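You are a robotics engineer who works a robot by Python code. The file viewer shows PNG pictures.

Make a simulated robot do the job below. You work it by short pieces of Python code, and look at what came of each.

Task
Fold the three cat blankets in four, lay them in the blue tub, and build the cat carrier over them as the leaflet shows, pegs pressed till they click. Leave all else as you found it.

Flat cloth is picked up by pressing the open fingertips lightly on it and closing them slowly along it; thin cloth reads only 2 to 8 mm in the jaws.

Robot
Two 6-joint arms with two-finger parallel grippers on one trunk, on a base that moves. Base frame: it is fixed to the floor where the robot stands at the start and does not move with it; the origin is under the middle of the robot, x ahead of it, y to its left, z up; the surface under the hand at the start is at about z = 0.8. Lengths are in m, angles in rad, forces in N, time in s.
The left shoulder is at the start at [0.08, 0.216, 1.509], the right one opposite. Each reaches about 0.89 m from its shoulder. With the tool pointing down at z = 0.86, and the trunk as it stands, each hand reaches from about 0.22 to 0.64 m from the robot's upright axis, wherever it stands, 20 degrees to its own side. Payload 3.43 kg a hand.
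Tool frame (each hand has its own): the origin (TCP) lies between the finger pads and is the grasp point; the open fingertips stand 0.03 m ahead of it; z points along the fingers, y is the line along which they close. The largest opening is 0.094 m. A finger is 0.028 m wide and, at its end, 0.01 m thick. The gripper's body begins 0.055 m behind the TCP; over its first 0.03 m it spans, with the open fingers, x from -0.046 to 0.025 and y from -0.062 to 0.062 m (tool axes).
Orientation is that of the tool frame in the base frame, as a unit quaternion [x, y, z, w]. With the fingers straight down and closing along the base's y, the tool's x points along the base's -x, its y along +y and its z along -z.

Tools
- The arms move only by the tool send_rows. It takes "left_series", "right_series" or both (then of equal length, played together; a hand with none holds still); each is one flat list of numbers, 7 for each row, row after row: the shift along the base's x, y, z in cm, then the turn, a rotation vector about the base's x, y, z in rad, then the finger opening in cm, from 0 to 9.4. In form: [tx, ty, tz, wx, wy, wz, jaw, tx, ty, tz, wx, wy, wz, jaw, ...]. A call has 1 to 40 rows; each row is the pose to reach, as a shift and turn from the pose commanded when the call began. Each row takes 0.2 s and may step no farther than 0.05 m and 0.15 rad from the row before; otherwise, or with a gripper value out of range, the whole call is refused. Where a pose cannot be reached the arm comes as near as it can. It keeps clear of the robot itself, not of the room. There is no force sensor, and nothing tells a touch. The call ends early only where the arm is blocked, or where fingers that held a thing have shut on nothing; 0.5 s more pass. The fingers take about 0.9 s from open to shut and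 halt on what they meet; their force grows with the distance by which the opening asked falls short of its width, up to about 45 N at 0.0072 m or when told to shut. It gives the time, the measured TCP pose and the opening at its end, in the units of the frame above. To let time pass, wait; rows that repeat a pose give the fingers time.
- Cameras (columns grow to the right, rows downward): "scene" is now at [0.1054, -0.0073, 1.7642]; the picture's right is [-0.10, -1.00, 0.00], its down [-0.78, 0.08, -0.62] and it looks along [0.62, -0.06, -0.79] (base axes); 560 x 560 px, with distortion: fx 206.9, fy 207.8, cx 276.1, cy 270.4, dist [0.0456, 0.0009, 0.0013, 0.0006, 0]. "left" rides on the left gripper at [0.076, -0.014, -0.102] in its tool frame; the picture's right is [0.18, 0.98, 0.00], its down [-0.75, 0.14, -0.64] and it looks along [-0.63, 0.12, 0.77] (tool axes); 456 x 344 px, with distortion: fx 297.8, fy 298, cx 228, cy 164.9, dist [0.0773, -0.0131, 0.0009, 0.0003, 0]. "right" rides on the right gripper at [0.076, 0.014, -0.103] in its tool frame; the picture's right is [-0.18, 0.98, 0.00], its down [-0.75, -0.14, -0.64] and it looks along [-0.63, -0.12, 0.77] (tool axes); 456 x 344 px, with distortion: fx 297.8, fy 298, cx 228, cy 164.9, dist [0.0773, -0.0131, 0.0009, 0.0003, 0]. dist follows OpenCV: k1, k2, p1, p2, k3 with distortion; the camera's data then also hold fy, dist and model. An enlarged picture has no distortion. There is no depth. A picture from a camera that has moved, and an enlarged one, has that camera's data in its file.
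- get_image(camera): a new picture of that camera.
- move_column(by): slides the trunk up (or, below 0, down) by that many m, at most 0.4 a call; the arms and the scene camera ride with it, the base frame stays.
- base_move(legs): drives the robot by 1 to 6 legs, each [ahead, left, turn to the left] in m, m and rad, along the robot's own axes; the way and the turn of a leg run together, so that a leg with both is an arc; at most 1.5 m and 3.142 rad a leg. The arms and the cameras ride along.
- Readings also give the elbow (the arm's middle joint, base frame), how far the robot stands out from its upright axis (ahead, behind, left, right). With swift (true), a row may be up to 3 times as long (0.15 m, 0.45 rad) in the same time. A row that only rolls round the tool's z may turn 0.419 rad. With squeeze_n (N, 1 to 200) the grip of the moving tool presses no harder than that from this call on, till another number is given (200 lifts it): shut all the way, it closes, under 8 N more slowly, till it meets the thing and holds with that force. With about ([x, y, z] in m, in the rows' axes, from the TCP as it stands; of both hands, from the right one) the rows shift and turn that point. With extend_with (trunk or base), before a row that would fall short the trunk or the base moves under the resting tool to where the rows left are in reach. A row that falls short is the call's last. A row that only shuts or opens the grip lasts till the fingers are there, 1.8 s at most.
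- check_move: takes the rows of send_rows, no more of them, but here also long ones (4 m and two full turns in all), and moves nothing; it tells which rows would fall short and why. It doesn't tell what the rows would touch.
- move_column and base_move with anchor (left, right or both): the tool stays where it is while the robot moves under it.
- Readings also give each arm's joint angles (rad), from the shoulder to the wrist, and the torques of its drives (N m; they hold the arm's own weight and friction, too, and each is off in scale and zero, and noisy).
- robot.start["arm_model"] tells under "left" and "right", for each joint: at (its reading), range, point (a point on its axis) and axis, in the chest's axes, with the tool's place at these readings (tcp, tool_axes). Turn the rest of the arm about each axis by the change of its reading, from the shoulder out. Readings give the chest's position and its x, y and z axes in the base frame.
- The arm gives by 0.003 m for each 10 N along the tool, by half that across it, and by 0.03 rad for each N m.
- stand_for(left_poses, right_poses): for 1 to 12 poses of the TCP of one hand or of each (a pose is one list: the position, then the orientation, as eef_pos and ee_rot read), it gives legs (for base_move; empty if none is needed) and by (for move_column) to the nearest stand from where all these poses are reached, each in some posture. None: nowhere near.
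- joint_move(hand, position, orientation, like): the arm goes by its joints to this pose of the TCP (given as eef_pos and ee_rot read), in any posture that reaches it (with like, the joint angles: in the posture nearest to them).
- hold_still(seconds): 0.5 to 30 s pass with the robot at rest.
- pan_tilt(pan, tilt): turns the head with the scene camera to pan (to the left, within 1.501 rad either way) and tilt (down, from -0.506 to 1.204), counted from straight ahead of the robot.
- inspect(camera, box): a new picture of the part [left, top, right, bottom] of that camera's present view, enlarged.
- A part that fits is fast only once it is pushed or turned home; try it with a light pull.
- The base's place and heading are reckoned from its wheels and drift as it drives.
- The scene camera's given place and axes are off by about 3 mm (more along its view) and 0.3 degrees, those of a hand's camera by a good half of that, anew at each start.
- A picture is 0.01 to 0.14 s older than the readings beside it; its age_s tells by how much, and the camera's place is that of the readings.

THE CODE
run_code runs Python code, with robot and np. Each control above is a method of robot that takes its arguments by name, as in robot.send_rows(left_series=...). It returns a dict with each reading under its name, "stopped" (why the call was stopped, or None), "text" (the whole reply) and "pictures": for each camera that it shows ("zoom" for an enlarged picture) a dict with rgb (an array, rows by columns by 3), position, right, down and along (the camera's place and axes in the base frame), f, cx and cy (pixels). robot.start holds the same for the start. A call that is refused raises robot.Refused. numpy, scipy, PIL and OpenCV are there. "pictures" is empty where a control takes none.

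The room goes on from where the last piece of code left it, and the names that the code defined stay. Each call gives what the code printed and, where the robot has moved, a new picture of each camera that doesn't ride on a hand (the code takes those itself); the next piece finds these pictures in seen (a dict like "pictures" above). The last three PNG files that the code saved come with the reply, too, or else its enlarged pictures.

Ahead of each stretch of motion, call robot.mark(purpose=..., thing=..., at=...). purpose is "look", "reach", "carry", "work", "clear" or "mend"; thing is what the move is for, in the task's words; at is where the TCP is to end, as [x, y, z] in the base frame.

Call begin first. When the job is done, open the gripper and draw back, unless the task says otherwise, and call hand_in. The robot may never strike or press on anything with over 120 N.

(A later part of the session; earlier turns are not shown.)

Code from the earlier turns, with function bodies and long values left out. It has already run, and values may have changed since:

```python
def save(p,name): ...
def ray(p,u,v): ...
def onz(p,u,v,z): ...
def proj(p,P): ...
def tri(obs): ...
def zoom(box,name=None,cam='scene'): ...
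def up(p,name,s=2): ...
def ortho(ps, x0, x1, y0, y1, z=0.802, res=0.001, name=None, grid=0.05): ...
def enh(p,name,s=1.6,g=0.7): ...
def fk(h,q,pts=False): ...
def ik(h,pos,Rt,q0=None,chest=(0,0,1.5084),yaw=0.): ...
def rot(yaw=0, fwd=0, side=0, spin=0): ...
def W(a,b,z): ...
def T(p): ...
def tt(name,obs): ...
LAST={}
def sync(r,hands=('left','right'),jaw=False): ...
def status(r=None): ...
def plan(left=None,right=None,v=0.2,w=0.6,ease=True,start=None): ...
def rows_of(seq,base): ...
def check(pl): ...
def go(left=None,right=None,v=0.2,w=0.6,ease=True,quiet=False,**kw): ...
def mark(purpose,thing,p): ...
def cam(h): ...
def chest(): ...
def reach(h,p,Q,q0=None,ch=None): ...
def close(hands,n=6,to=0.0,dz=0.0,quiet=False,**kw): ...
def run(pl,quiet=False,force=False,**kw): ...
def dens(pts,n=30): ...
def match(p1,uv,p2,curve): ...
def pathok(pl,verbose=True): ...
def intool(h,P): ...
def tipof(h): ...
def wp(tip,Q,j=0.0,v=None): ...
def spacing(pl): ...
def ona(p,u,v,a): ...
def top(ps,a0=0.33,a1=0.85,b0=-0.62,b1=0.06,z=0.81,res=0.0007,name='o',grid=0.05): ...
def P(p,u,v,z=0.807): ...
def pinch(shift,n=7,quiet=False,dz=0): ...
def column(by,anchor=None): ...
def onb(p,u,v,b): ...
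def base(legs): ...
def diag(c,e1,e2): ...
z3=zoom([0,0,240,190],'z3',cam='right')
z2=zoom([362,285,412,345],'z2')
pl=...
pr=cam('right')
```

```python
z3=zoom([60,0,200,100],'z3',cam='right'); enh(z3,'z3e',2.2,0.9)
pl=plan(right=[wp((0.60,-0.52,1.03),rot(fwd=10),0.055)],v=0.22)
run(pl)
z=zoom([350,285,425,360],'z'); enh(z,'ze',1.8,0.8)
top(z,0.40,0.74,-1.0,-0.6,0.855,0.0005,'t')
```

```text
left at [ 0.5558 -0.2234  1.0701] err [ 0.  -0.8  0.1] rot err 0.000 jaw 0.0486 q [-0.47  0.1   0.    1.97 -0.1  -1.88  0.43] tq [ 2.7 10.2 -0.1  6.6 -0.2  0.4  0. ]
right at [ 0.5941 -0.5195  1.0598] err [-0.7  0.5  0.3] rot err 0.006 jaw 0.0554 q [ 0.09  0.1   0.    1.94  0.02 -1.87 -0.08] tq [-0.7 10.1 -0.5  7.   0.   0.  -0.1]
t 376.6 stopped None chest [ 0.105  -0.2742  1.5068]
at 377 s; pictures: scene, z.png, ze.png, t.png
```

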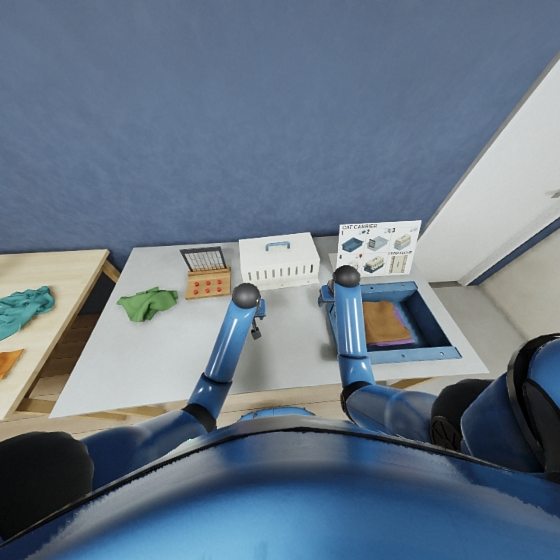

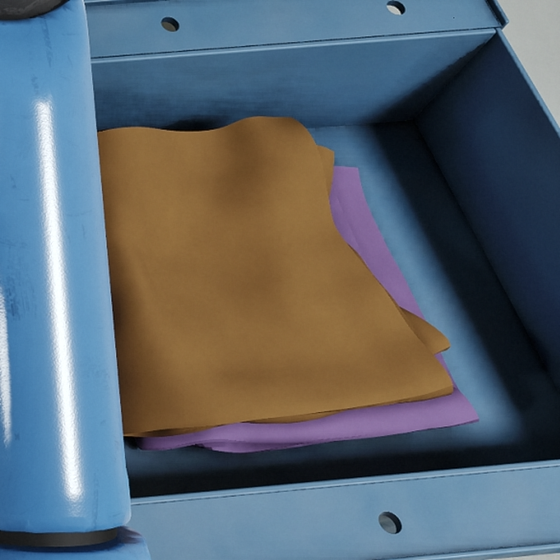

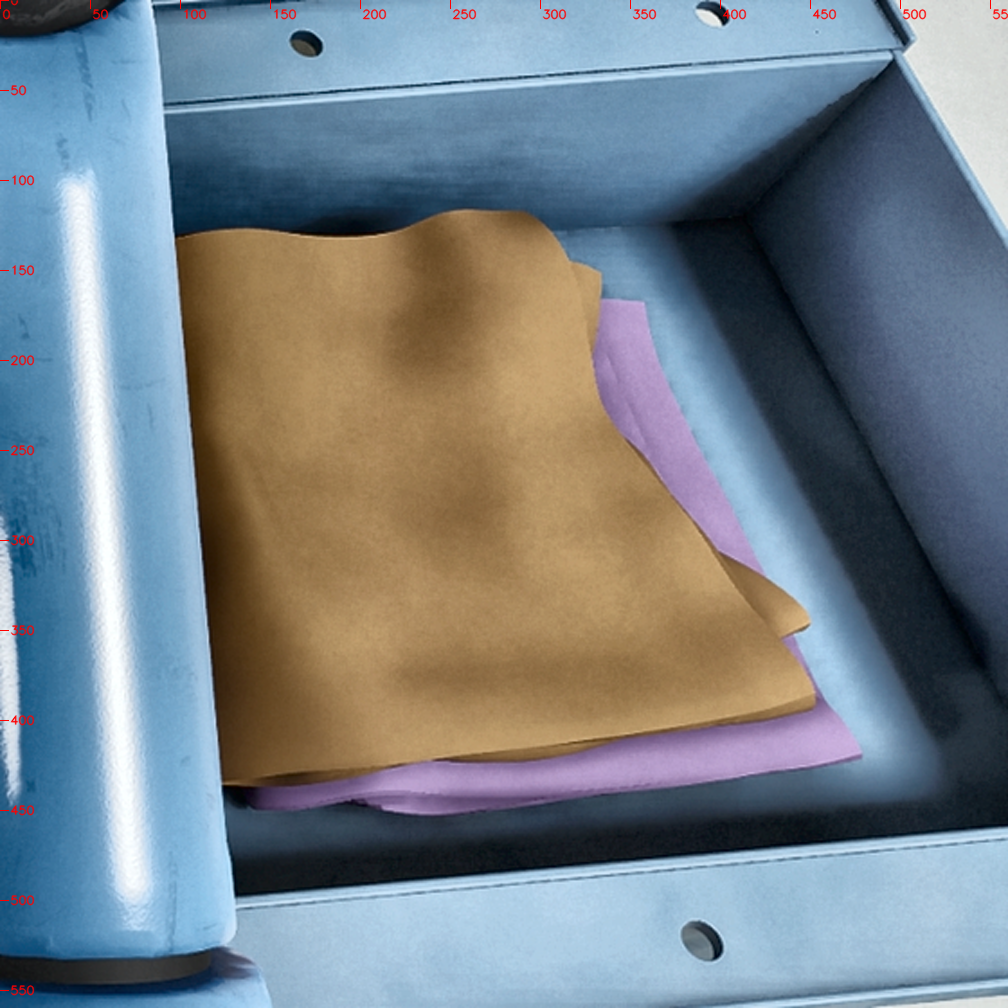

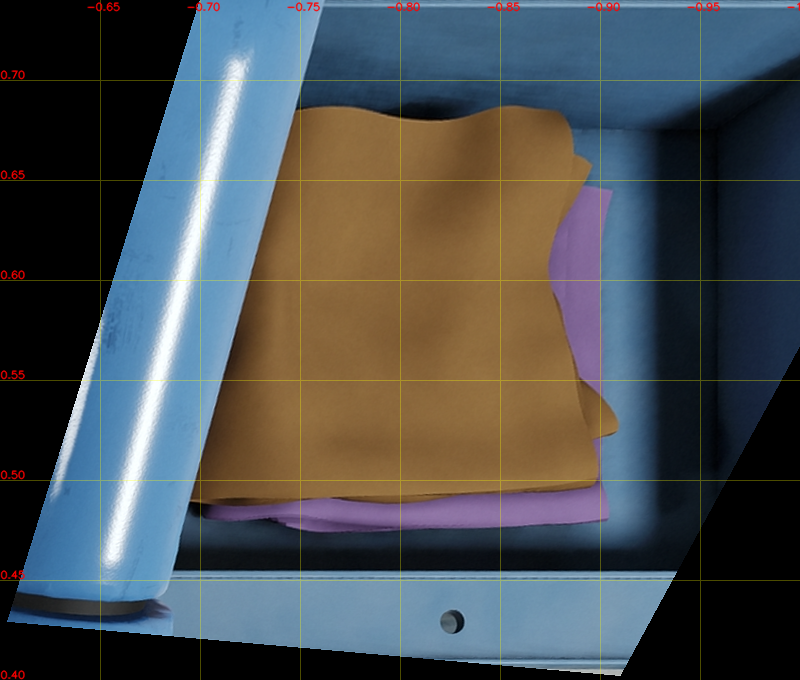

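```python
mark('reach','green cat blanket',(0.71,0.29,0.81))
base([[0.0,0.44,-0.008]])
print(LAST['r']['text'][-900:])
p=cam('scene'); enh(p,'s',2,1.0)
```

```text
left at [0.553  0.2112 1.0701] err [0. 0. 0.] rot err 0.000 jaw 0.0486 q [-0.47  0.1   0.    1.97 -0.1  -1.88  0.43] tq [ 2.8 10.8 -0.2  6.3 -0.2  0.4  0. ]
right at [ 0.5914 -0.0854  1.0599] err [0. 0. 0.] rot err 0.000 jaw 0.0554 q [ 0.09  0.1   0.    1.94  0.02 -1.87 -0.08] tq [-1.2  9.6 -0.6  7.3  0.   0.1 -0.2]
t 380.2 stopped None chest [0.1022 0.1606 1.5068]
[0.1205, 0.1436, -0.128] (array([0.1022, 0.1606, 1.5068]), np.float64(0.007435427179431631))
clock: 380.2
left_eef_pos: [0.5767, 0.1337, 1.0701]
left_ee_rot: [0.065, 0.992, -0.008, 0.104]
left_gripper_width: 0.0486
left_joint angles: [-0.473, 0.099, 0.0, 1.974, -0.098, -1.885, 0.431]
left_joint torques: [2.81, 10.79, -0.15, 6.32, -0.16, 0.36, 0.04]
left_elbow: [0.29, 0.307, 1.15]
right_eef_pos: [0.5742, -0.1654, 1.0599]
right_ee_rot: [0.068, 0.994, -0.004, 0.09]
right_gripper_width: 0.0554
right_joint angles: [0.093, 0.099, 0.0, 1.944, 0.019, -1.866, -0.077]
right_joint torques: [-1.25, 9.56, -0.6, 7.31, 0.05, 0.11, -0.16]
right_elbow: [0.245, -0.095, 1.15]
trunk travel left (down, up): [-0.838, 0.002]
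robot x, y, heading: [0.1205, 0.1436, -0.128]
stands out: [0.52, 0.4, 0.36, 0.36]
chest position: [0.1232, 0.1451, 1.5068]
chest axes: [[0.9916, -0.1292, -0.0002], [0.1292, 0.9916, 0.0], [0.0002, -0.0001, 1.0]]
head pan, tilt: [-0.096, 0.904]
at 380 s; pictures: scene, s.png
```

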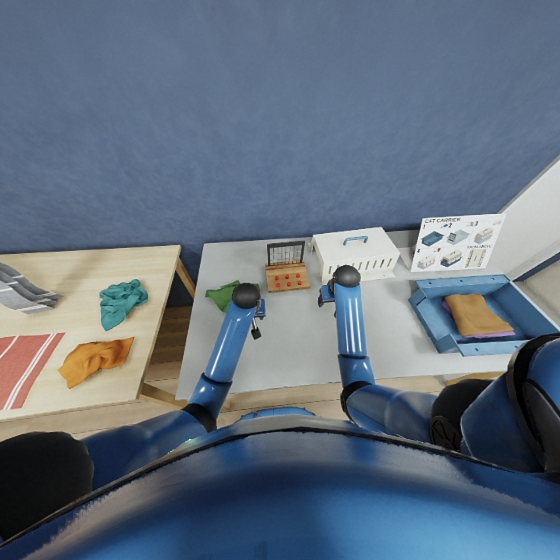

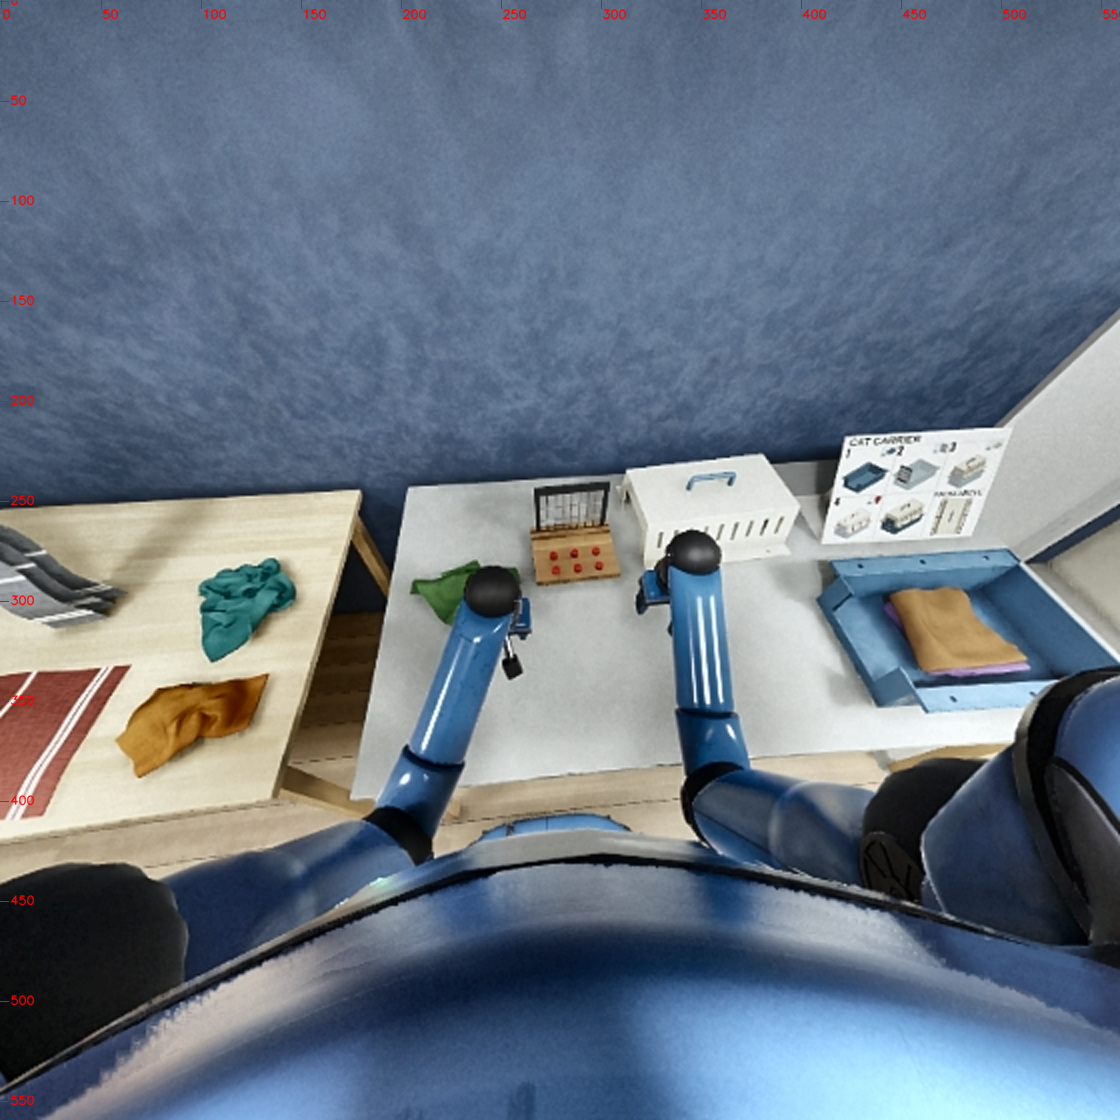

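```python
pl=plan(left=[wp((0.665,0.385,1.02),rot(fwd=6),0.05)],v=0.22)
pathok(pl); run(pl)
z=zoom([200,262,270,332],'z'); enh(z,'ze',1.8,0.8)
pl_=cam('left'); enh(pl_,'l',2.2,0.8)
top(z,0.66,0.95,0.14,0.52,0.812,0.0004,'t')
```

```text
left 7 worst 0.0000 end [ 0.01  0.32  0.    1.61  0.   -1.83 -0.02] min [-0.44  0.1   0.    1.61 -0.09 -1.88 -0.02] max [ 0.01  0.32  0.    1.96  0.   -1.83  0.41]
left at [0.6614 0.385  1.0496] err [-0.5  0.  -0.2] rot err 0.003 jaw 0.0486 q [ 0.01  0.32  0.    1.61  0.   -1.83 -0.02] tq [ 2.2 14.6  0.   6.8 -0.2  0.4  0. ]
right at [ 0.5911 -0.0857  1.0599] err [-0.3 -0.2  0. ] rot err 0.000 jaw 0.0554 q [ 0.09  0.1   0.    1.94  0.02 -1.87 -0.08] tq [-0.8 10.  -0.7  6.8 -0.   0.2 -0.1]
t 382.1 stopped None chest [0.102  0.1604 1.5068]
at 382 s; pictures: scene, ze.png, l.png, t.png
```

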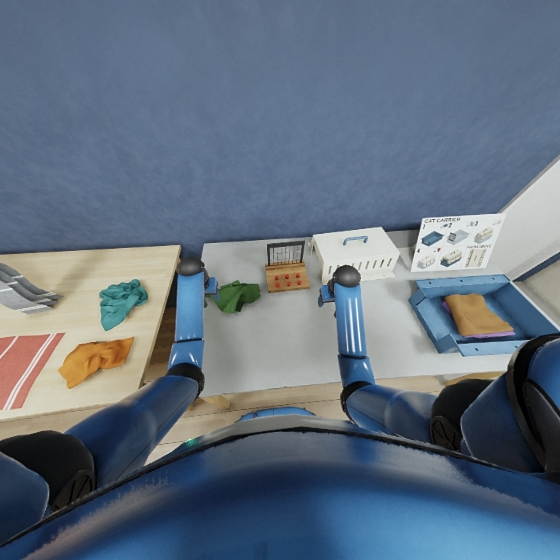

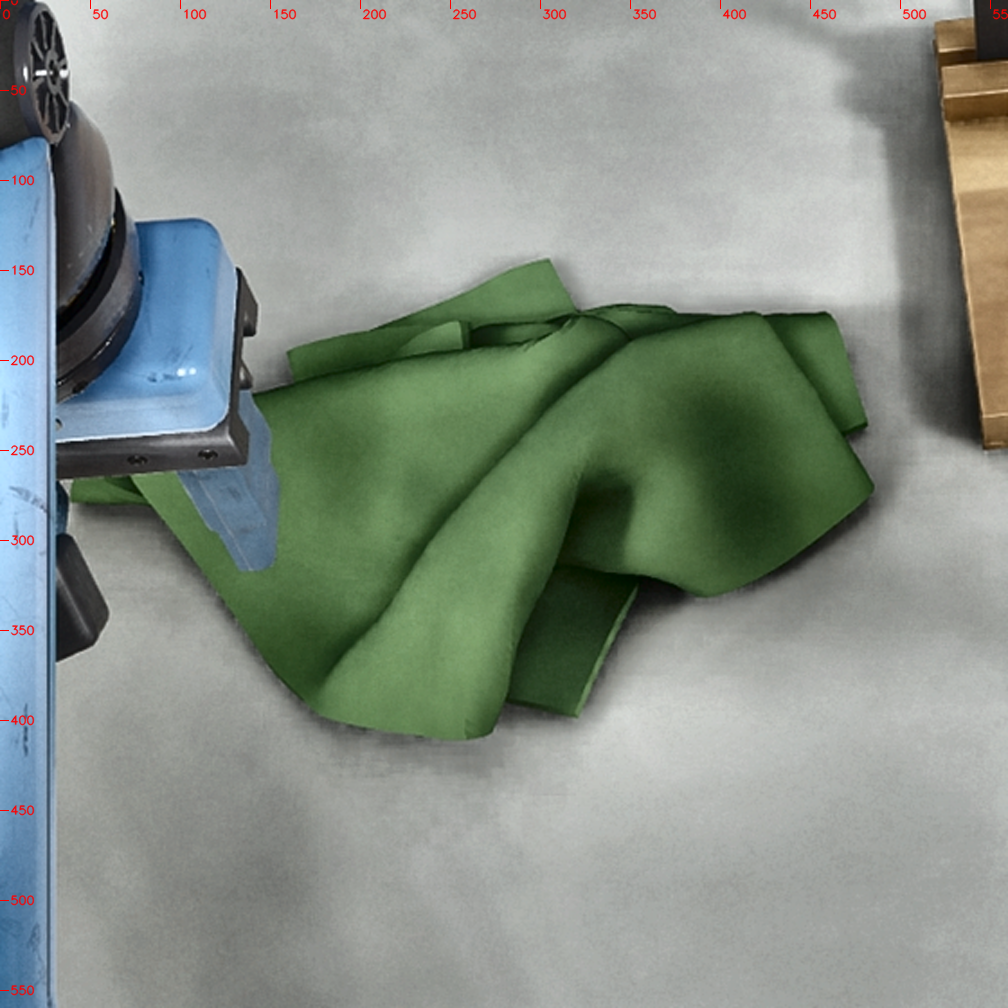

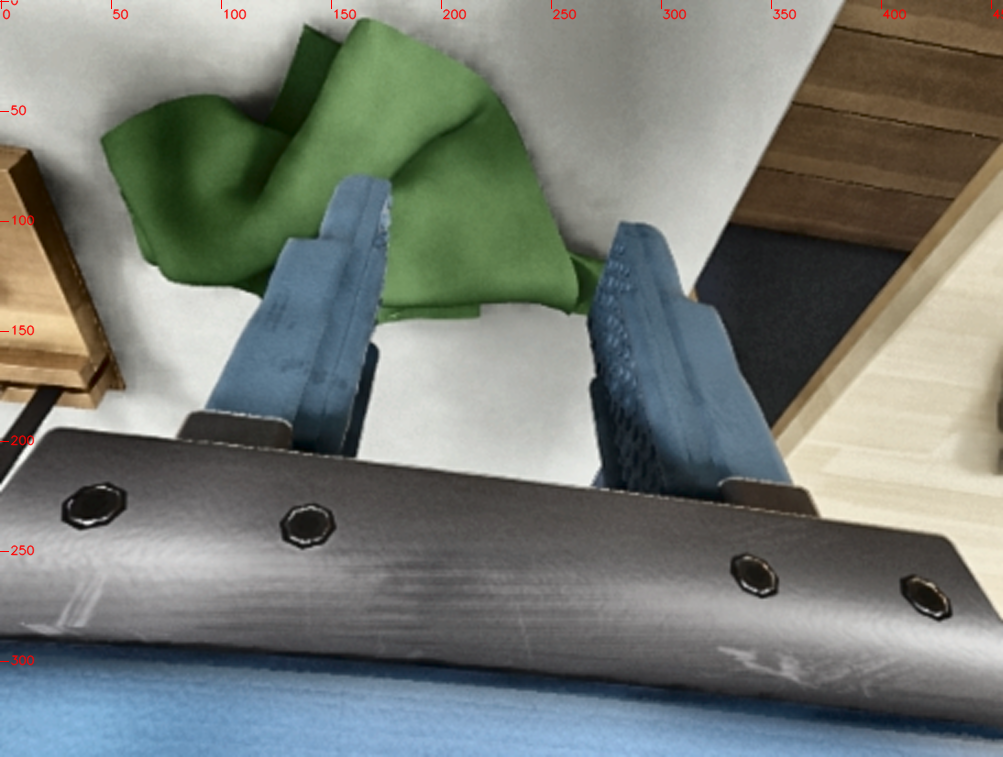

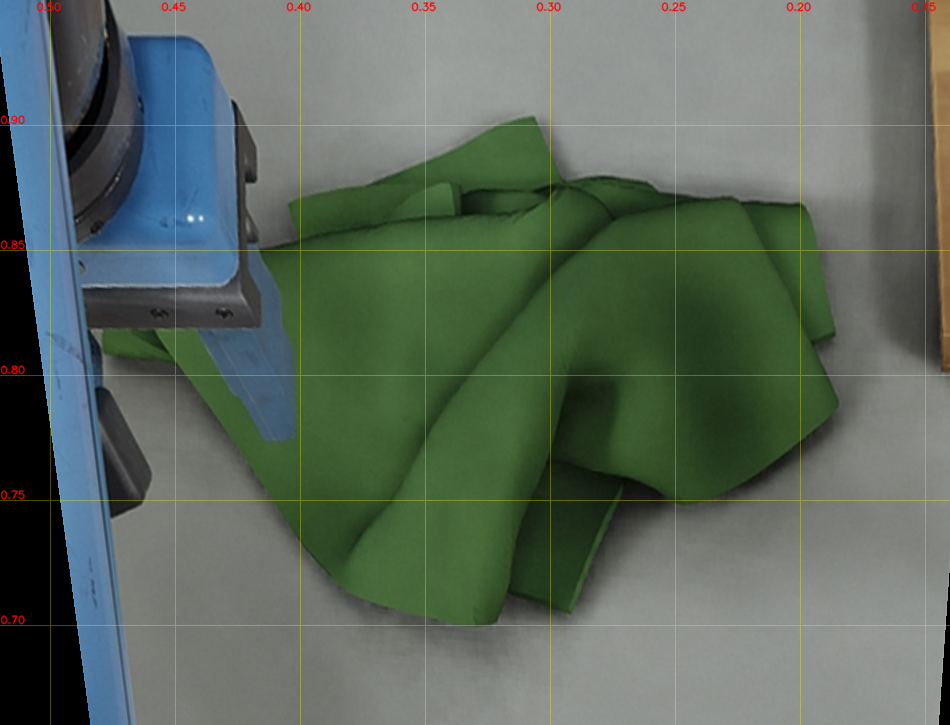

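```python
za=zoom([30,0,200,130],'za',cam='left'); enh(za,'zae',2.2,0.7)
zb=zoom([160,10,330,160],'zb',cam='left'); enh(zb,'zbe',2.2,0.7)
zc=zoom([222,278,266,322],'zc'); enh(zc,'zce',1.8,0.6)
import os
for n in ('zae','zbe','zce'):
    from PIL import Image
    Image.open(n+'.png').save(n+'2.png')
```

```text
at 382 s; pictures: zae2.png, zbe2.png, zce2.png
```

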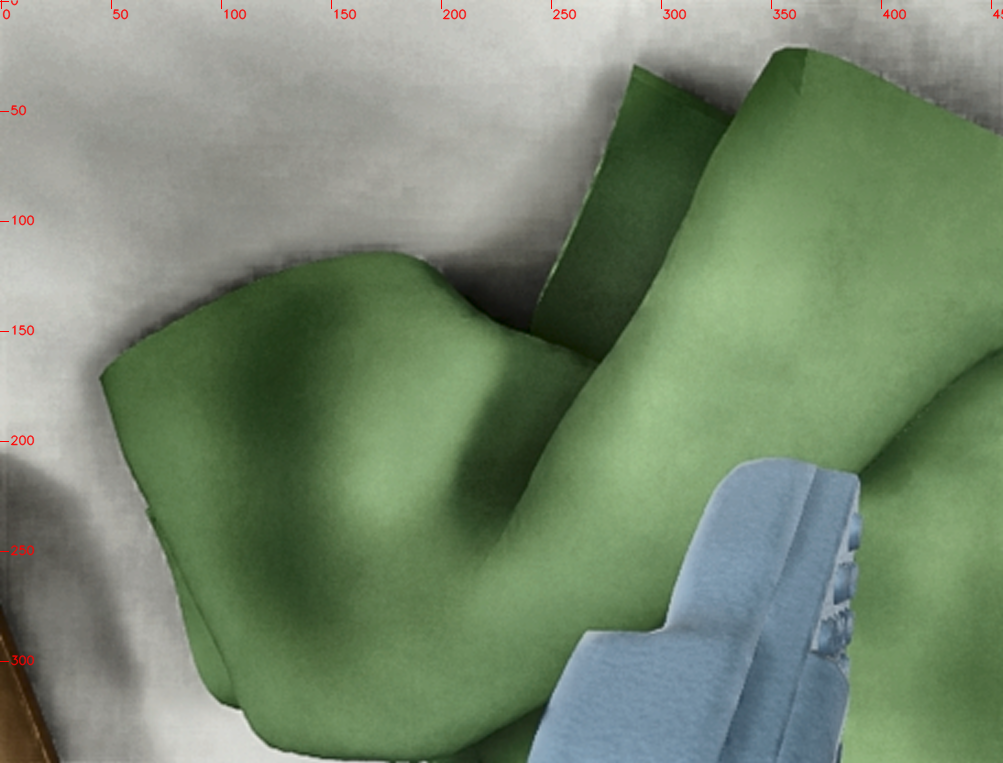

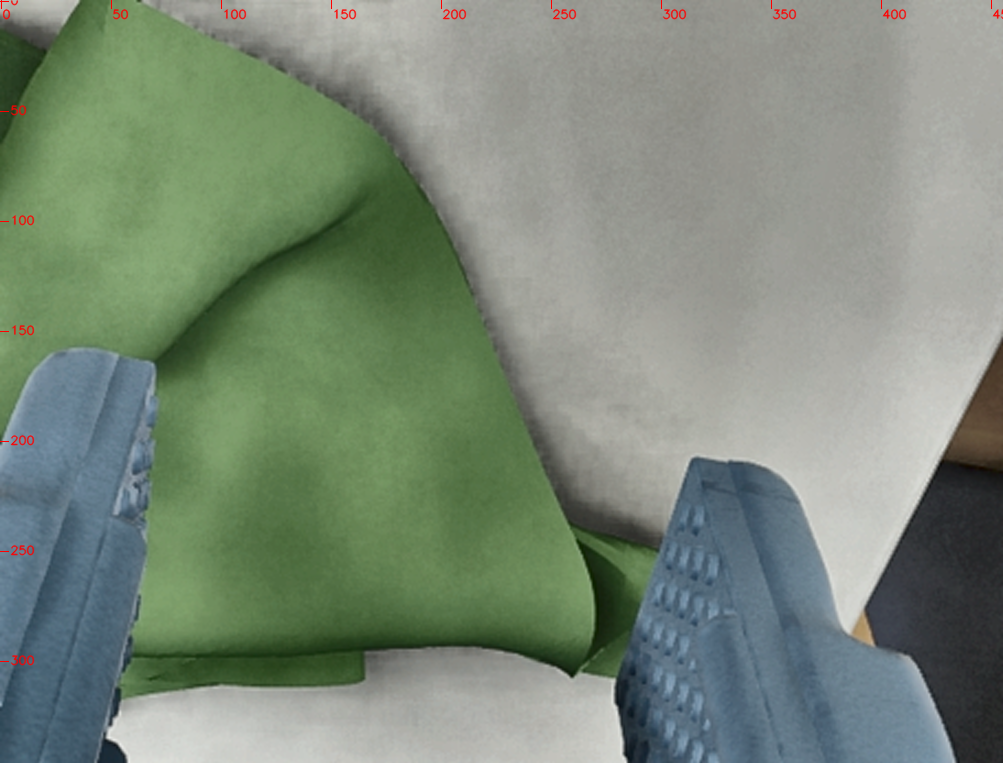

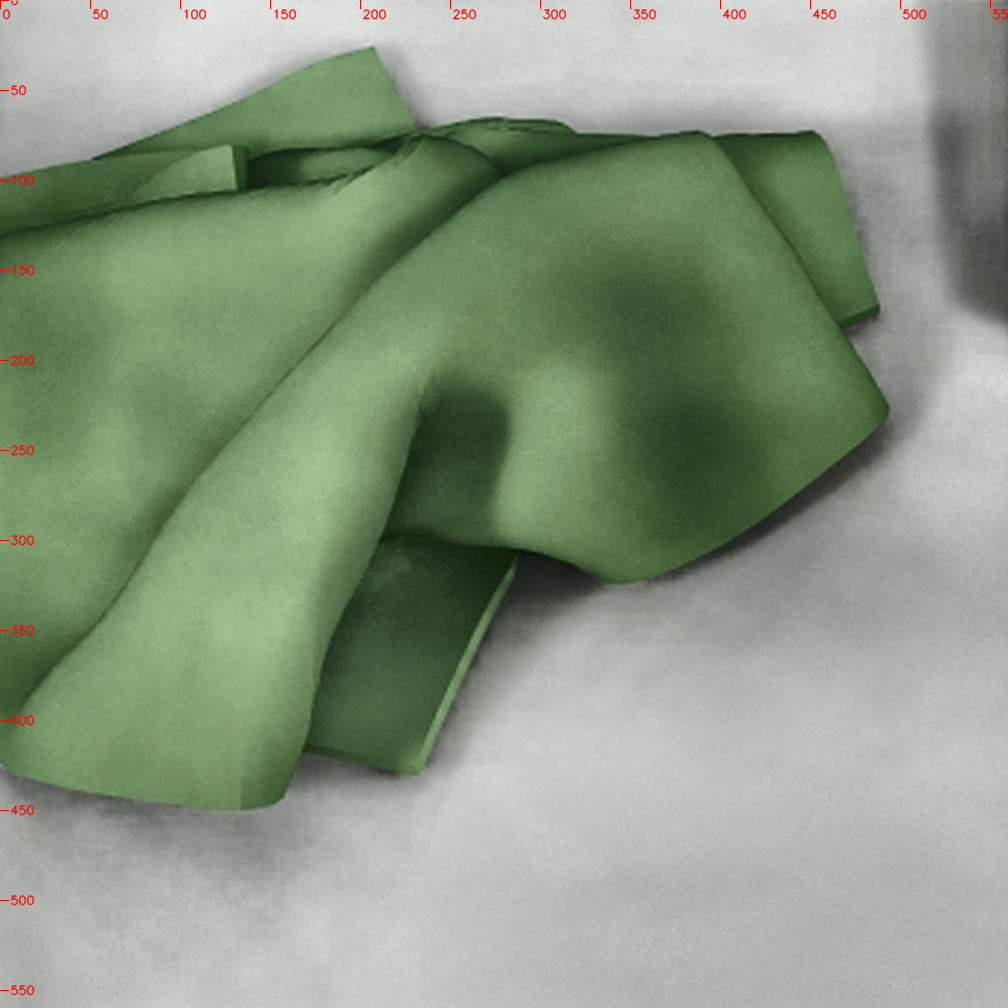

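```python
tt('C1',[(zc,232,426),(za,288,30)])
tt('A',[(zc,492,228),(za,45,170)])
tt('ridge crease',[(zc,134,449),(za,366,22)])
tt('crease top',[(zc,133,418),(za,363,43)])
tt('C3',[(zc,488,170),(za,67,230)])
tt('fold near',[(zc,345,323),(za,172,113)])
tt('fold near2',[(zc,250,301),(za,245,153)])
for uv in [(232,426),(287,312),(170,414)]: print(P(zc,*uv,0.8045))
for uv in [(288,30),(243,148),(333,53)]: print(P(za,*uv,0.8045))
```

```text
C1 T [0.709  0.2925 0.8062] [0.0002, 0.0002]
A T [0.7887 0.185  0.8105] [0.0004, 0.0004]
ridge crease T [0.6906 0.3264 0.8301] [0.0004, 0.0004]
crease top T [0.6965 0.3262 0.8399] [0.0017, 0.0017]
C3 T [0.8214 0.1857 0.806 ] [0.0004, 0.0004]
fold near T [0.7475 0.2463 0.8149] [0.0005, 0.0005]
fold near2 T [0.7472 0.2817 0.8378] [0.0, 0.0]
[0.7101 0.2927 0.8045]
[0.7601 0.271  0.8045]
[0.7177 0.3175 0.8045]
[0.7095 0.2921 0.8045]
[0.7638 0.2713 0.8045]
[0.715  0.3099 0.8045]
at 382 s; pictures: none, as the robot has not moved
```

```python
C1=np.array([0.7095,0.2925]); e1=np.array([0.925,-0.379]); e1/=np.linalg.norm(e1); e2=np.array([-e1[1],e1[0]])
yaw1=np.degrees(np.arctan2(e1[1],e1[0])); print(yaw1)
Qt=rot(yaw=yaw1,fwd=7,spin=90); Qf=rot(yaw=yaw1,spin=90)
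print(type(Qt)); 
M=Qt.as_matrix() if hasattr(Qt,'as_matrix') else Qt
print(np.round(M,3))
def st(s,t,z): 
    p=C1+s*e1+t*e2; return np.array([p[0],p[1],z])
for ch in (1.40,1.37,1.35,1.33):
    print(ch,reach('left',st(0.036,0.011,0.803),Qf,ch=(np.array([0.102,0.1604,ch]),0.0074)))
print([j['range'] for j in robot.start['arm_model']['left']['joints']] if 'joints' in robot.start['arm_model']['left'] else robot.start['arm_model']['left'].keys())
```

```text
-22.280371035662373
<class 'numpy.ndarray'>
[[-0.379 -0.918  0.113]
 [-0.925  0.376 -0.046]
 [-0.    -0.122 -0.993]]
Traceback (most recent call last):
  File "code135", line 10, in <module>
    print(ch,reach('left',st(0.036,0.011,0.803),Qf,ch=(np.array([0.102,0.1604,ch]),0.0074)))
             ~~~~~^^^^^^^^^^^^^^^^^^^^^^^^^^^^^^^^^^^^^^^^^^^^^^^^^^^^^^^^^^^^^^^^^^^^^^^^^
  File "code16", line 80, in reach
    c,y=chest(); q,e=ik(h,p,Q,q0 if q0 is not None else LAST['r'][h+'_joint angles'],chest=c if ch is None else ch,yaw=y); return q,e
                     ~~^^^^^^^^^^^^^^^^^^^^^^^^^^^^^^^^^^^^^^^^^^^^^^^^^^^^^^^^^^^^^^^^^^^^^^^^^^^^^^^^^^^^^^^^^^^^^^^^^^
  File "code9", line 17, in ik
    pos=Rz@(np.array(pos)-np.array(chest)); Rt=Rz@Rt
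                          ~~~~~~~~^^^^^^^
ValueError: setting an array element with a sequence. The requested array has an inhomogeneous shape after 1 dimensions. The detected shape was (2,) + inhomogeneous part.
at 382 s; pictures: none, as the robot has not moved
```

```python
for ch in (1.40,1.37,1.35,1.33):
    print(ch,reach('left',st(0.036,0.011,0.803),Qf,ch=np.array([0.102,0.1604,ch])))
am=robot.start['arm_model']['left']
print(am.keys() if hasattr(am,'keys') else type(am))
for k,v in am.items(): print(k,v)
```

```text
1.4 (array([-0.1606,  0.8645,  0.    ,  0.2179,  0.    , -1.0561,  1.3352]), 0.008402732808907165)
1.37 (array([-0.1606,  0.7865,  0.    ,  0.4727,  0.    , -1.2596,  1.3352]), 1.9008455444380635e-09)
1.35 (array([-0.1606,  0.7282,  0.    ,  0.652 ,  0.    , -1.3806,  1.3352]), 5.388365455257574e-10)
1.33 (array([-0.1606,  0.6983,  0.    ,  0.7723,  0.    , -1.471 ,  1.3352]), 6.588371678069847e-14)
dict_keys(['at', 'range', 'point', 'axis', 'slides', 'tcp', 'tool_axes'])
at [0.06091, 0.38135, 0.0, 1.61705, -0.0007, -1.99858, -0.06091]
range [[-1.8675, 1.8675], [-1.15192, 2.16421], [0.0, 0.0], [0.03491, 2.56563], [-2.86234, 2.86234], [-2.00713, 2.00713], [-3.00197, 3.00197]]
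point [[0.0796, 0.2157, 0.1021], [0.0796, 0.2156, 0.0002], [0.12, 0.2181, -0.1007], [0.2486, 0.2259, -0.3223], [0.3563, 0.2325, -0.3138], [0.5524, 0.2445, -0.2242], [0.5524, 0.2445, -0.2942]]
axis [[-0.0003, 0.0, 1.0], [0.0608, -0.9981, 0.0], [0.0, 0.0, 0.0], [0.0608, -0.9981, 0.0], [-0.9081, -0.0554, -0.4151], [0.0611, -0.9981, -0.0006], [-0.0002, -0.0006, 1.0]]
slides [False, False, False, False, False, False, False]
tcp [0.5524, 0.2446, -0.4292]
tool_axes [[-1.0, -0.0002, -0.0002], [-0.0002, 1.0, 0.0006], [0.0002, 0.0006, -1.0]]
at 382 s; pictures: none, as the robot has not moved
```

```python
mark('reach','green cat blanket',st(0.036,0.011,0.803))
pl=plan(left=[wp(st(0.006,0.011,1.025),rot(yaw=yaw1,fwd=10,spin=90),0.014)],v=0.2,w=0.75)
pathok(pl); run(pl,quiet=True)
column(-0.162)
pl_=cam('left'); enh(pl_,'l',2.2,0.7)
```

```text
left 11 worst 0.0000 end [-0.13  0.45  0.    1.42  0.05 -1.71  1.31] min [-0.13  0.33  0.    1.42  0.   -1.83  0.02] max [ 0.01  0.45  0.    1.61  0.05 -1.71  1.31]
left at [0.7142 0.3022 0.893 ] err [-0.2 -0.2  0.5] rot err 0.004 jaw 0.0135 q [-0.13  0.45  0.    1.43  0.04 -1.71  1.31] tq [ 2.6 16.6  0.2  6.4 -0.   0.4  0. ]
right at [ 0.5911 -0.0856  0.8983] err [-0.3 -0.1  0.4] rot err 0.000 jaw 0.0554 q [ 0.09  0.1   0.    1.94  0.02 -1.87 -0.08] tq [-1.4  9.3 -0.7  7.1  0.   0.1 -0.1]
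t 387.2 stopped None chest [0.1019 0.1605 1.3448]
at 387 s; pictures: scene, l.png
```

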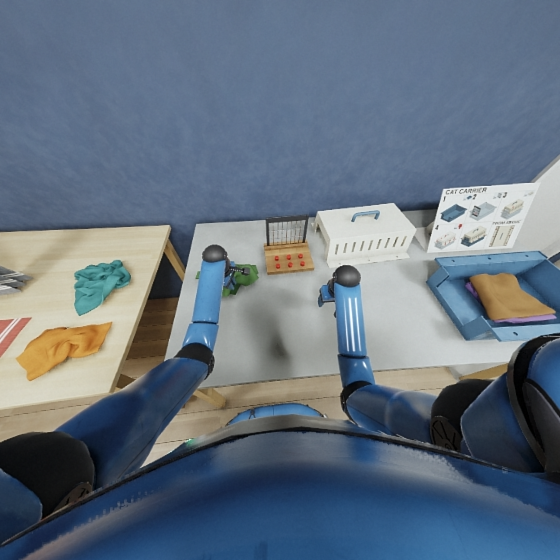

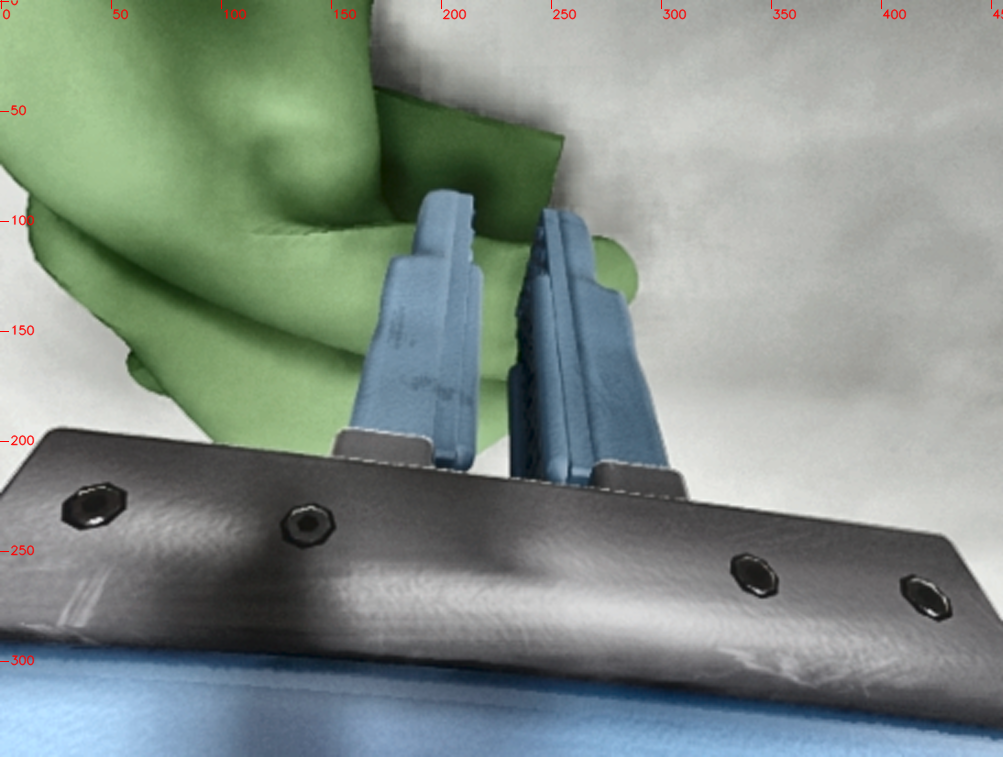

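```python
print(P(pl_,256,61,0.8045),P(pl_,170,39,0.8045))
pl=plan(left=[wp(st(0.016,0.011,0.835),Qt,0.014,0.1),
              wp(st(0.021,0.011,0.812),Qt,0.014,0.06),
              wp(st(0.021,0.011,0.8048),Qt,0.014,0.03),
              wp(st(0.0355,0.011,0.8066),Qt,0.043,0.012),
              wp(st(0.0355,0.011,0.8027),Qf,0.043,0.01)],v=0.1,w=0.25)
pathok(pl); run(pl)
pl_=cam('left'); enh(pl_,'l',2.2,0.7)
```

```text
[0.7099 0.295  0.8045] [0.7622 0.2734 0.8045]
left 16 worst 0.0000 end [-0.16  0.68  0.    0.85  0.   -1.53  1.34] min [-0.16  0.46  0.    0.85  0.   -1.69  1.31] max [-0.13  0.68  0.    1.4   0.04 -1.51  1.34]
left at [0.747  0.2887 0.8392] err [ 0.4 -0.5  6.5] rot err 0.014 jaw 0.0413 q [-0.16  0.68  0.    0.88 -0.   -1.54  1.34] tq [ 2.  14.  -0.1  3.   0.1  0.4  0. ]
right at [ 0.5897 -0.0856  0.8985] err [-1.7 -0.1  0.6] rot err 0.002 jaw 0.0554 q [ 0.09  0.1   0.    1.94  0.02 -1.87 -0.08] tq [-1.   9.4 -0.7  6.9  0.   0.2 -0.1]
t 391.2 stopped None chest [0.1    0.1604 1.3448]
at 391 s; pictures: scene, l.png
```

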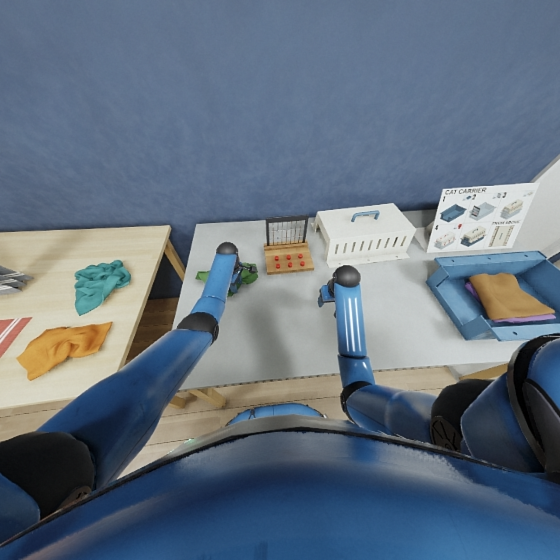

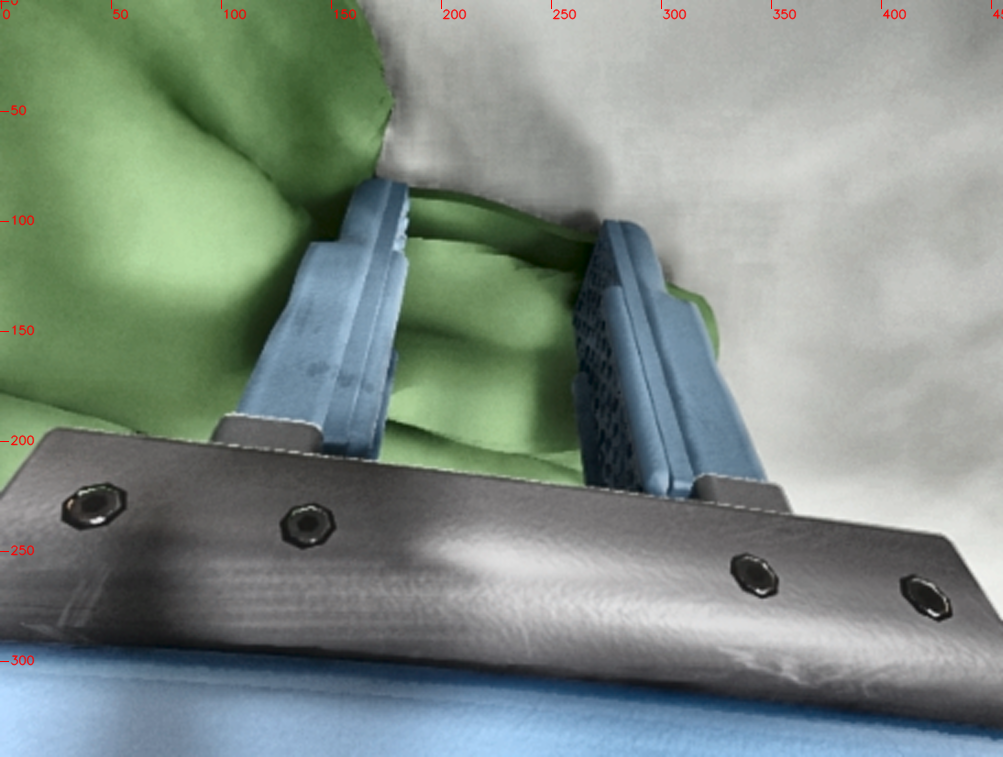

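```python
mark('mend','green cat blanket',st(0.0355,0.009,0.803))
pl=plan(left=[wp(st(0.0355,0.008,0.822),Qf,0.043,0.05),
              wp(st(0.0355,-0.014,0.826),Qf,0.043,0.05),
              wp(st(0.0355,-0.016,0.810),Qf,0.043,0.04)],v=0.1,w=0.25)
run(pl)
pl_=cam('left'); enh(pl_,'l',2.2,0.7)
```

```text
left at [0.7362 0.2642 0.8402] err [-0.1 -0.   0.2] rot err 0.002 jaw 0.0418 q [-0.21  0.65  0.    0.93  0.   -1.58  1.38] tq [ 2.7 19.9 -0.2  6.6 -0.1  0.2  0. ]
right at [ 0.5912 -0.0856  0.8978] err [-0.2 -0.1 -0.1] rot err 0.000 jaw 0.0554 q [ 0.09  0.1   0.    1.94  0.02 -1.87 -0.08] tq [-0.8  9.4 -0.6  6.8  0.   0.2 -0.1]
t 393.3 stopped None chest [0.1022 0.1605 1.3448]
at 393 s; pictures: scene, l.png
```

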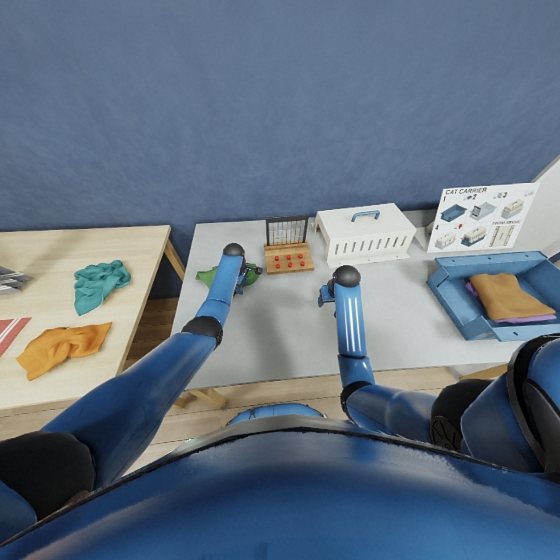

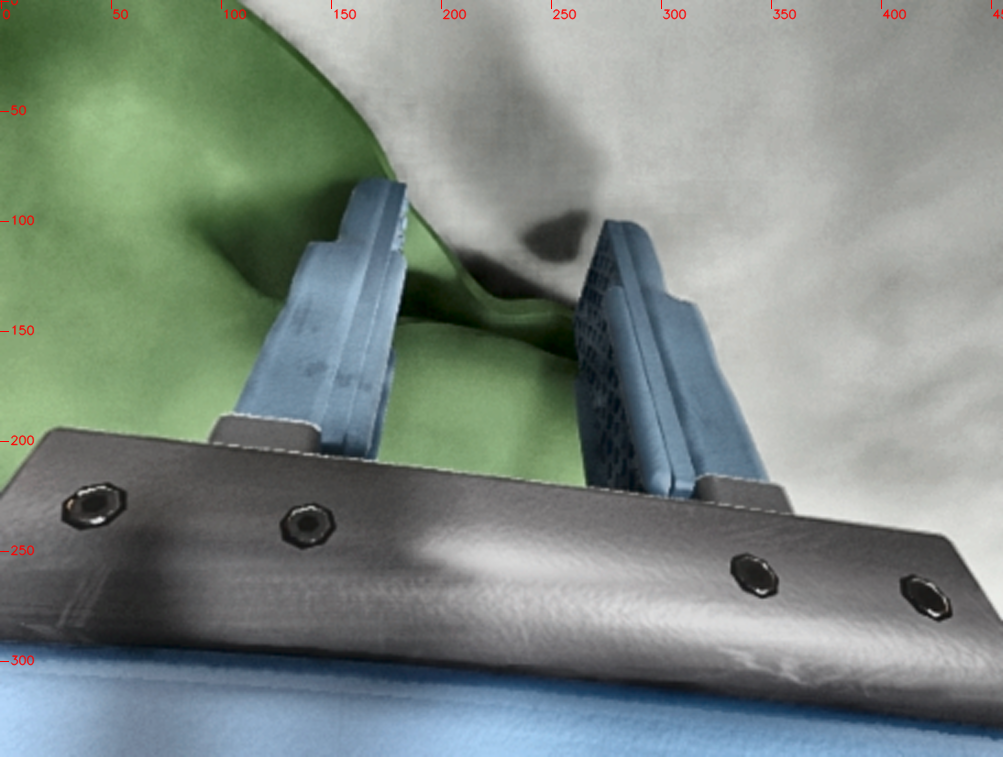

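```python
p0=st(0.0355,-0.016,0.803); p1=p0+np.array([-0.16,-0.11,0])
mark('work','green cat blanket',p1)
pl=plan(left=[wp(p0,Qf,0.043,0.02),wp(p1,Qf,0.043,0.10)],v=0.1,w=0.25)
pathok(pl); run(pl)
pl_=cam('left'); enh(pl_,'l',2.2,0.7)
z=zoom([190,255,290,355],'z'); enh(z,'ze',1.8,0.7)
```

```text
left 14 worst 0.0000 end [-0.52  0.28  0.    1.5   0.   -1.78  1.69] min [-0.52  0.28  0.    0.9   0.   -1.78  1.38] max [-0.21  0.66  0.    1.5   0.   -1.55  1.69]
left at [0.5765 0.1542 0.834 ] err [ 0.3 -0.1  1. ] rot err 0.007 jaw 0.0418 q [-0.52  0.28  0.    1.51 -0.   -1.78  1.7 ] tq [ 2.4 12.7 -0.1  5.4  0.3 -0.1  0. ]
right at [ 0.5912 -0.0855  0.8978] err [-0.2 -0.  -0.1] rot err 0.000 jaw 0.0554 q [ 0.09  0.1   0.    1.94  0.02 -1.87 -0.08] tq [-1.   9.3 -0.4  7.  -0.   0.2 -0. ]
t 396.5 stopped None chest [0.1021 0.1607 1.3448]
at 397 s; pictures: scene, l.png, z.png, ze.png
```

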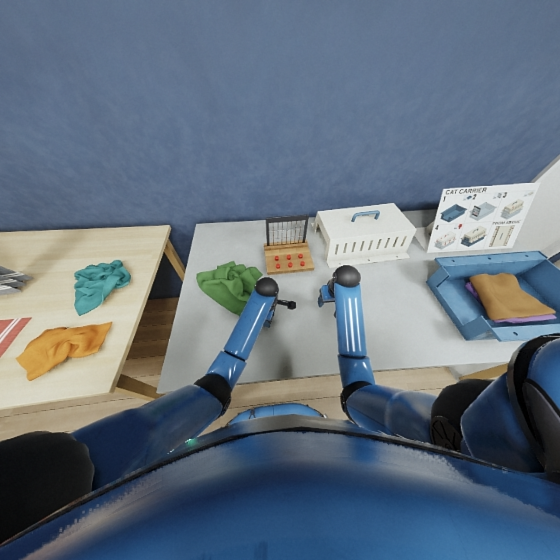

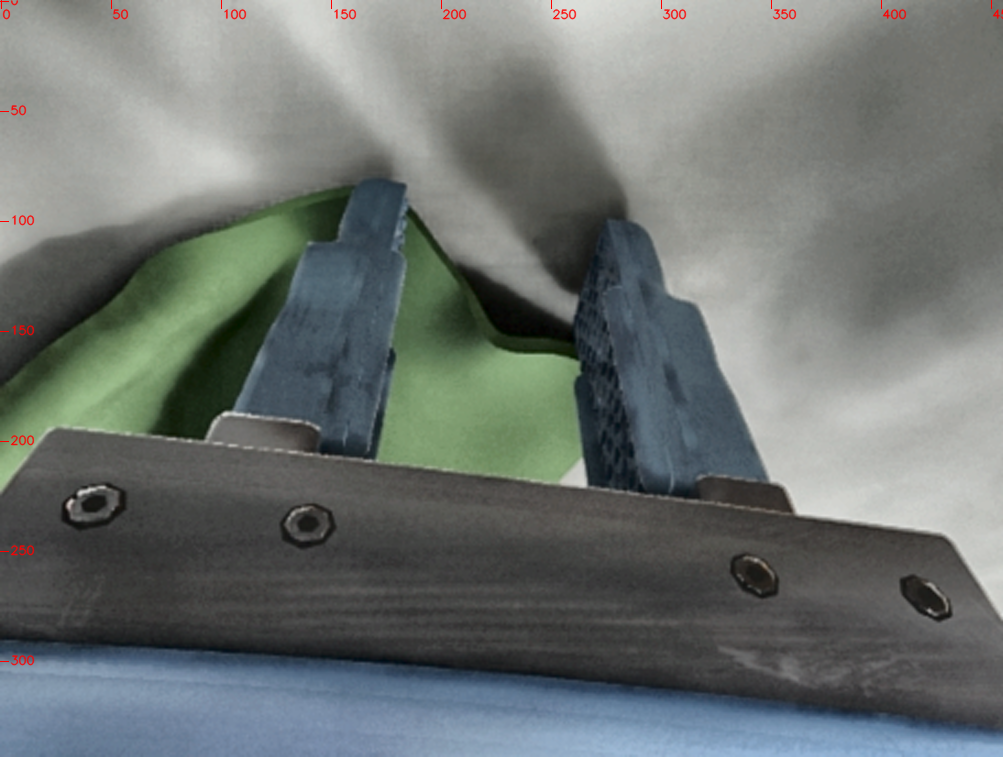

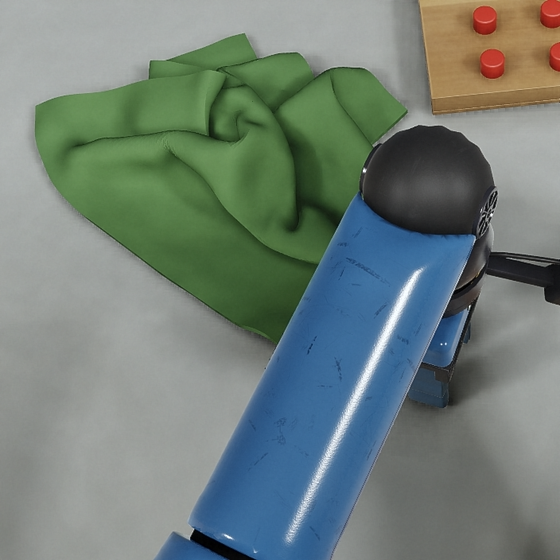

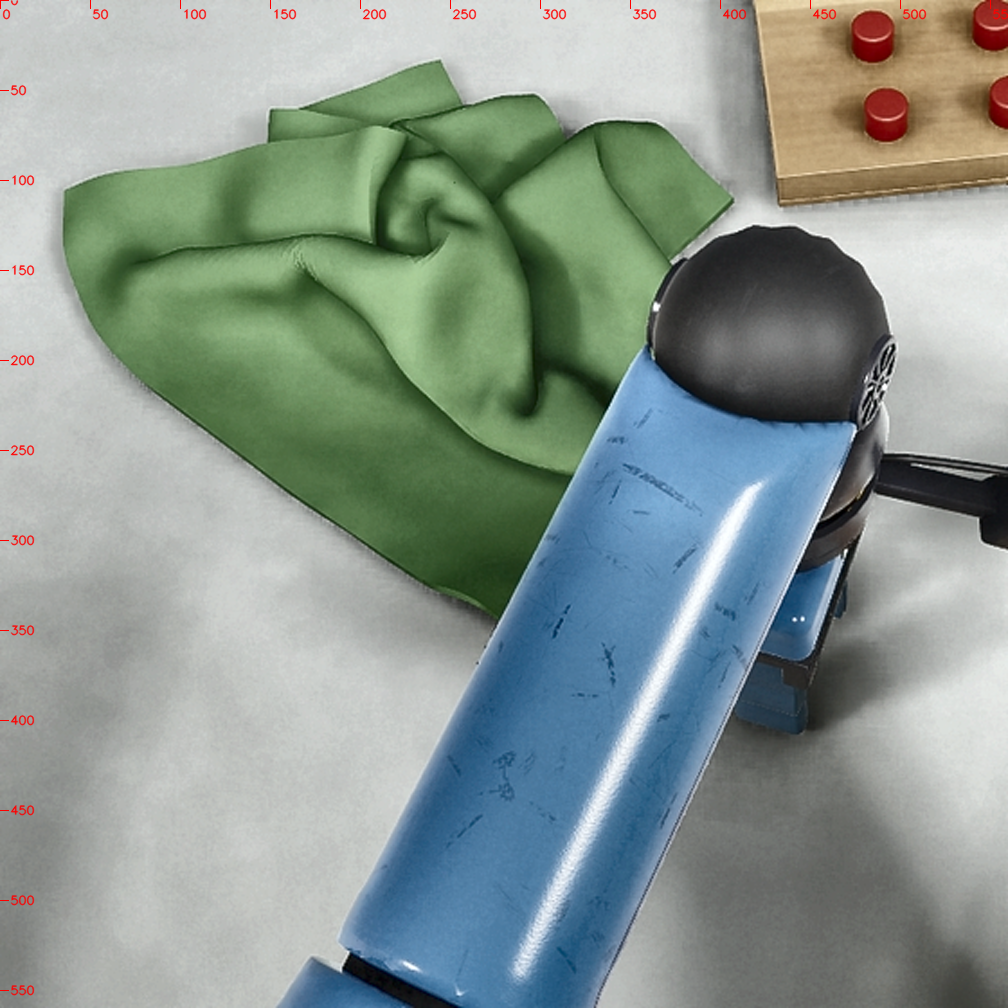

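```python
print(P(z,35,105,0.808))
mark('reach','green cat blanket',(0.78,0.42,0.803))
pl=plan(left=[wp(p1+np.array([0,0.005,0.04]),Qf,0.045,0.12),wp((0.66,0.42,0.93),rot(fwd=12,spin=20),0.05)],v=0.22,w=0.7)
pathok(pl); run(pl)
pl_=cam('left'); enh(pl_,'l',2.2,0.7)
z=zoom([190,250,290,350],'z'); enh(z,'ze',1.8,0.7)
top(z,0.52,0.92,0.08,0.52,0.807,0.00045,'t')
```

```text
[0.8432 0.4811 0.808 ]
left 13 worst 0.0000 end [ 0.09  0.32  0.    1.84  0.02 -1.96  0.26] min [-0.52  0.26  0.    1.51 -0.06 -2.01  0.26] max [ 0.09  0.32  0.    1.9   0.02 -1.8   1.69]
left at [0.6535 0.4203 0.9595] err [-0.2  0.3  0.2] rot err 0.001 jaw 0.0508 q [ 0.09  0.32  0.    1.85  0.02 -1.96  0.26] tq [ 2.2 14.  -0.1  6.2 -0.1  0.4  0.1]
right at [ 0.5911 -0.0856  0.8978] err [-0.3 -0.1 -0.1] rot err 0.000 jaw 0.0554 q [ 0.09  0.1   0.    1.94  0.02 -1.87 -0.08] tq [-0.8  9.8 -0.5  6.9 -0.1  0.1 -0.1]
t 400.0 stopped None chest [0.1021 0.1605 1.3448]
at 400 s; pictures: scene, z.png, ze.png, t.png
```

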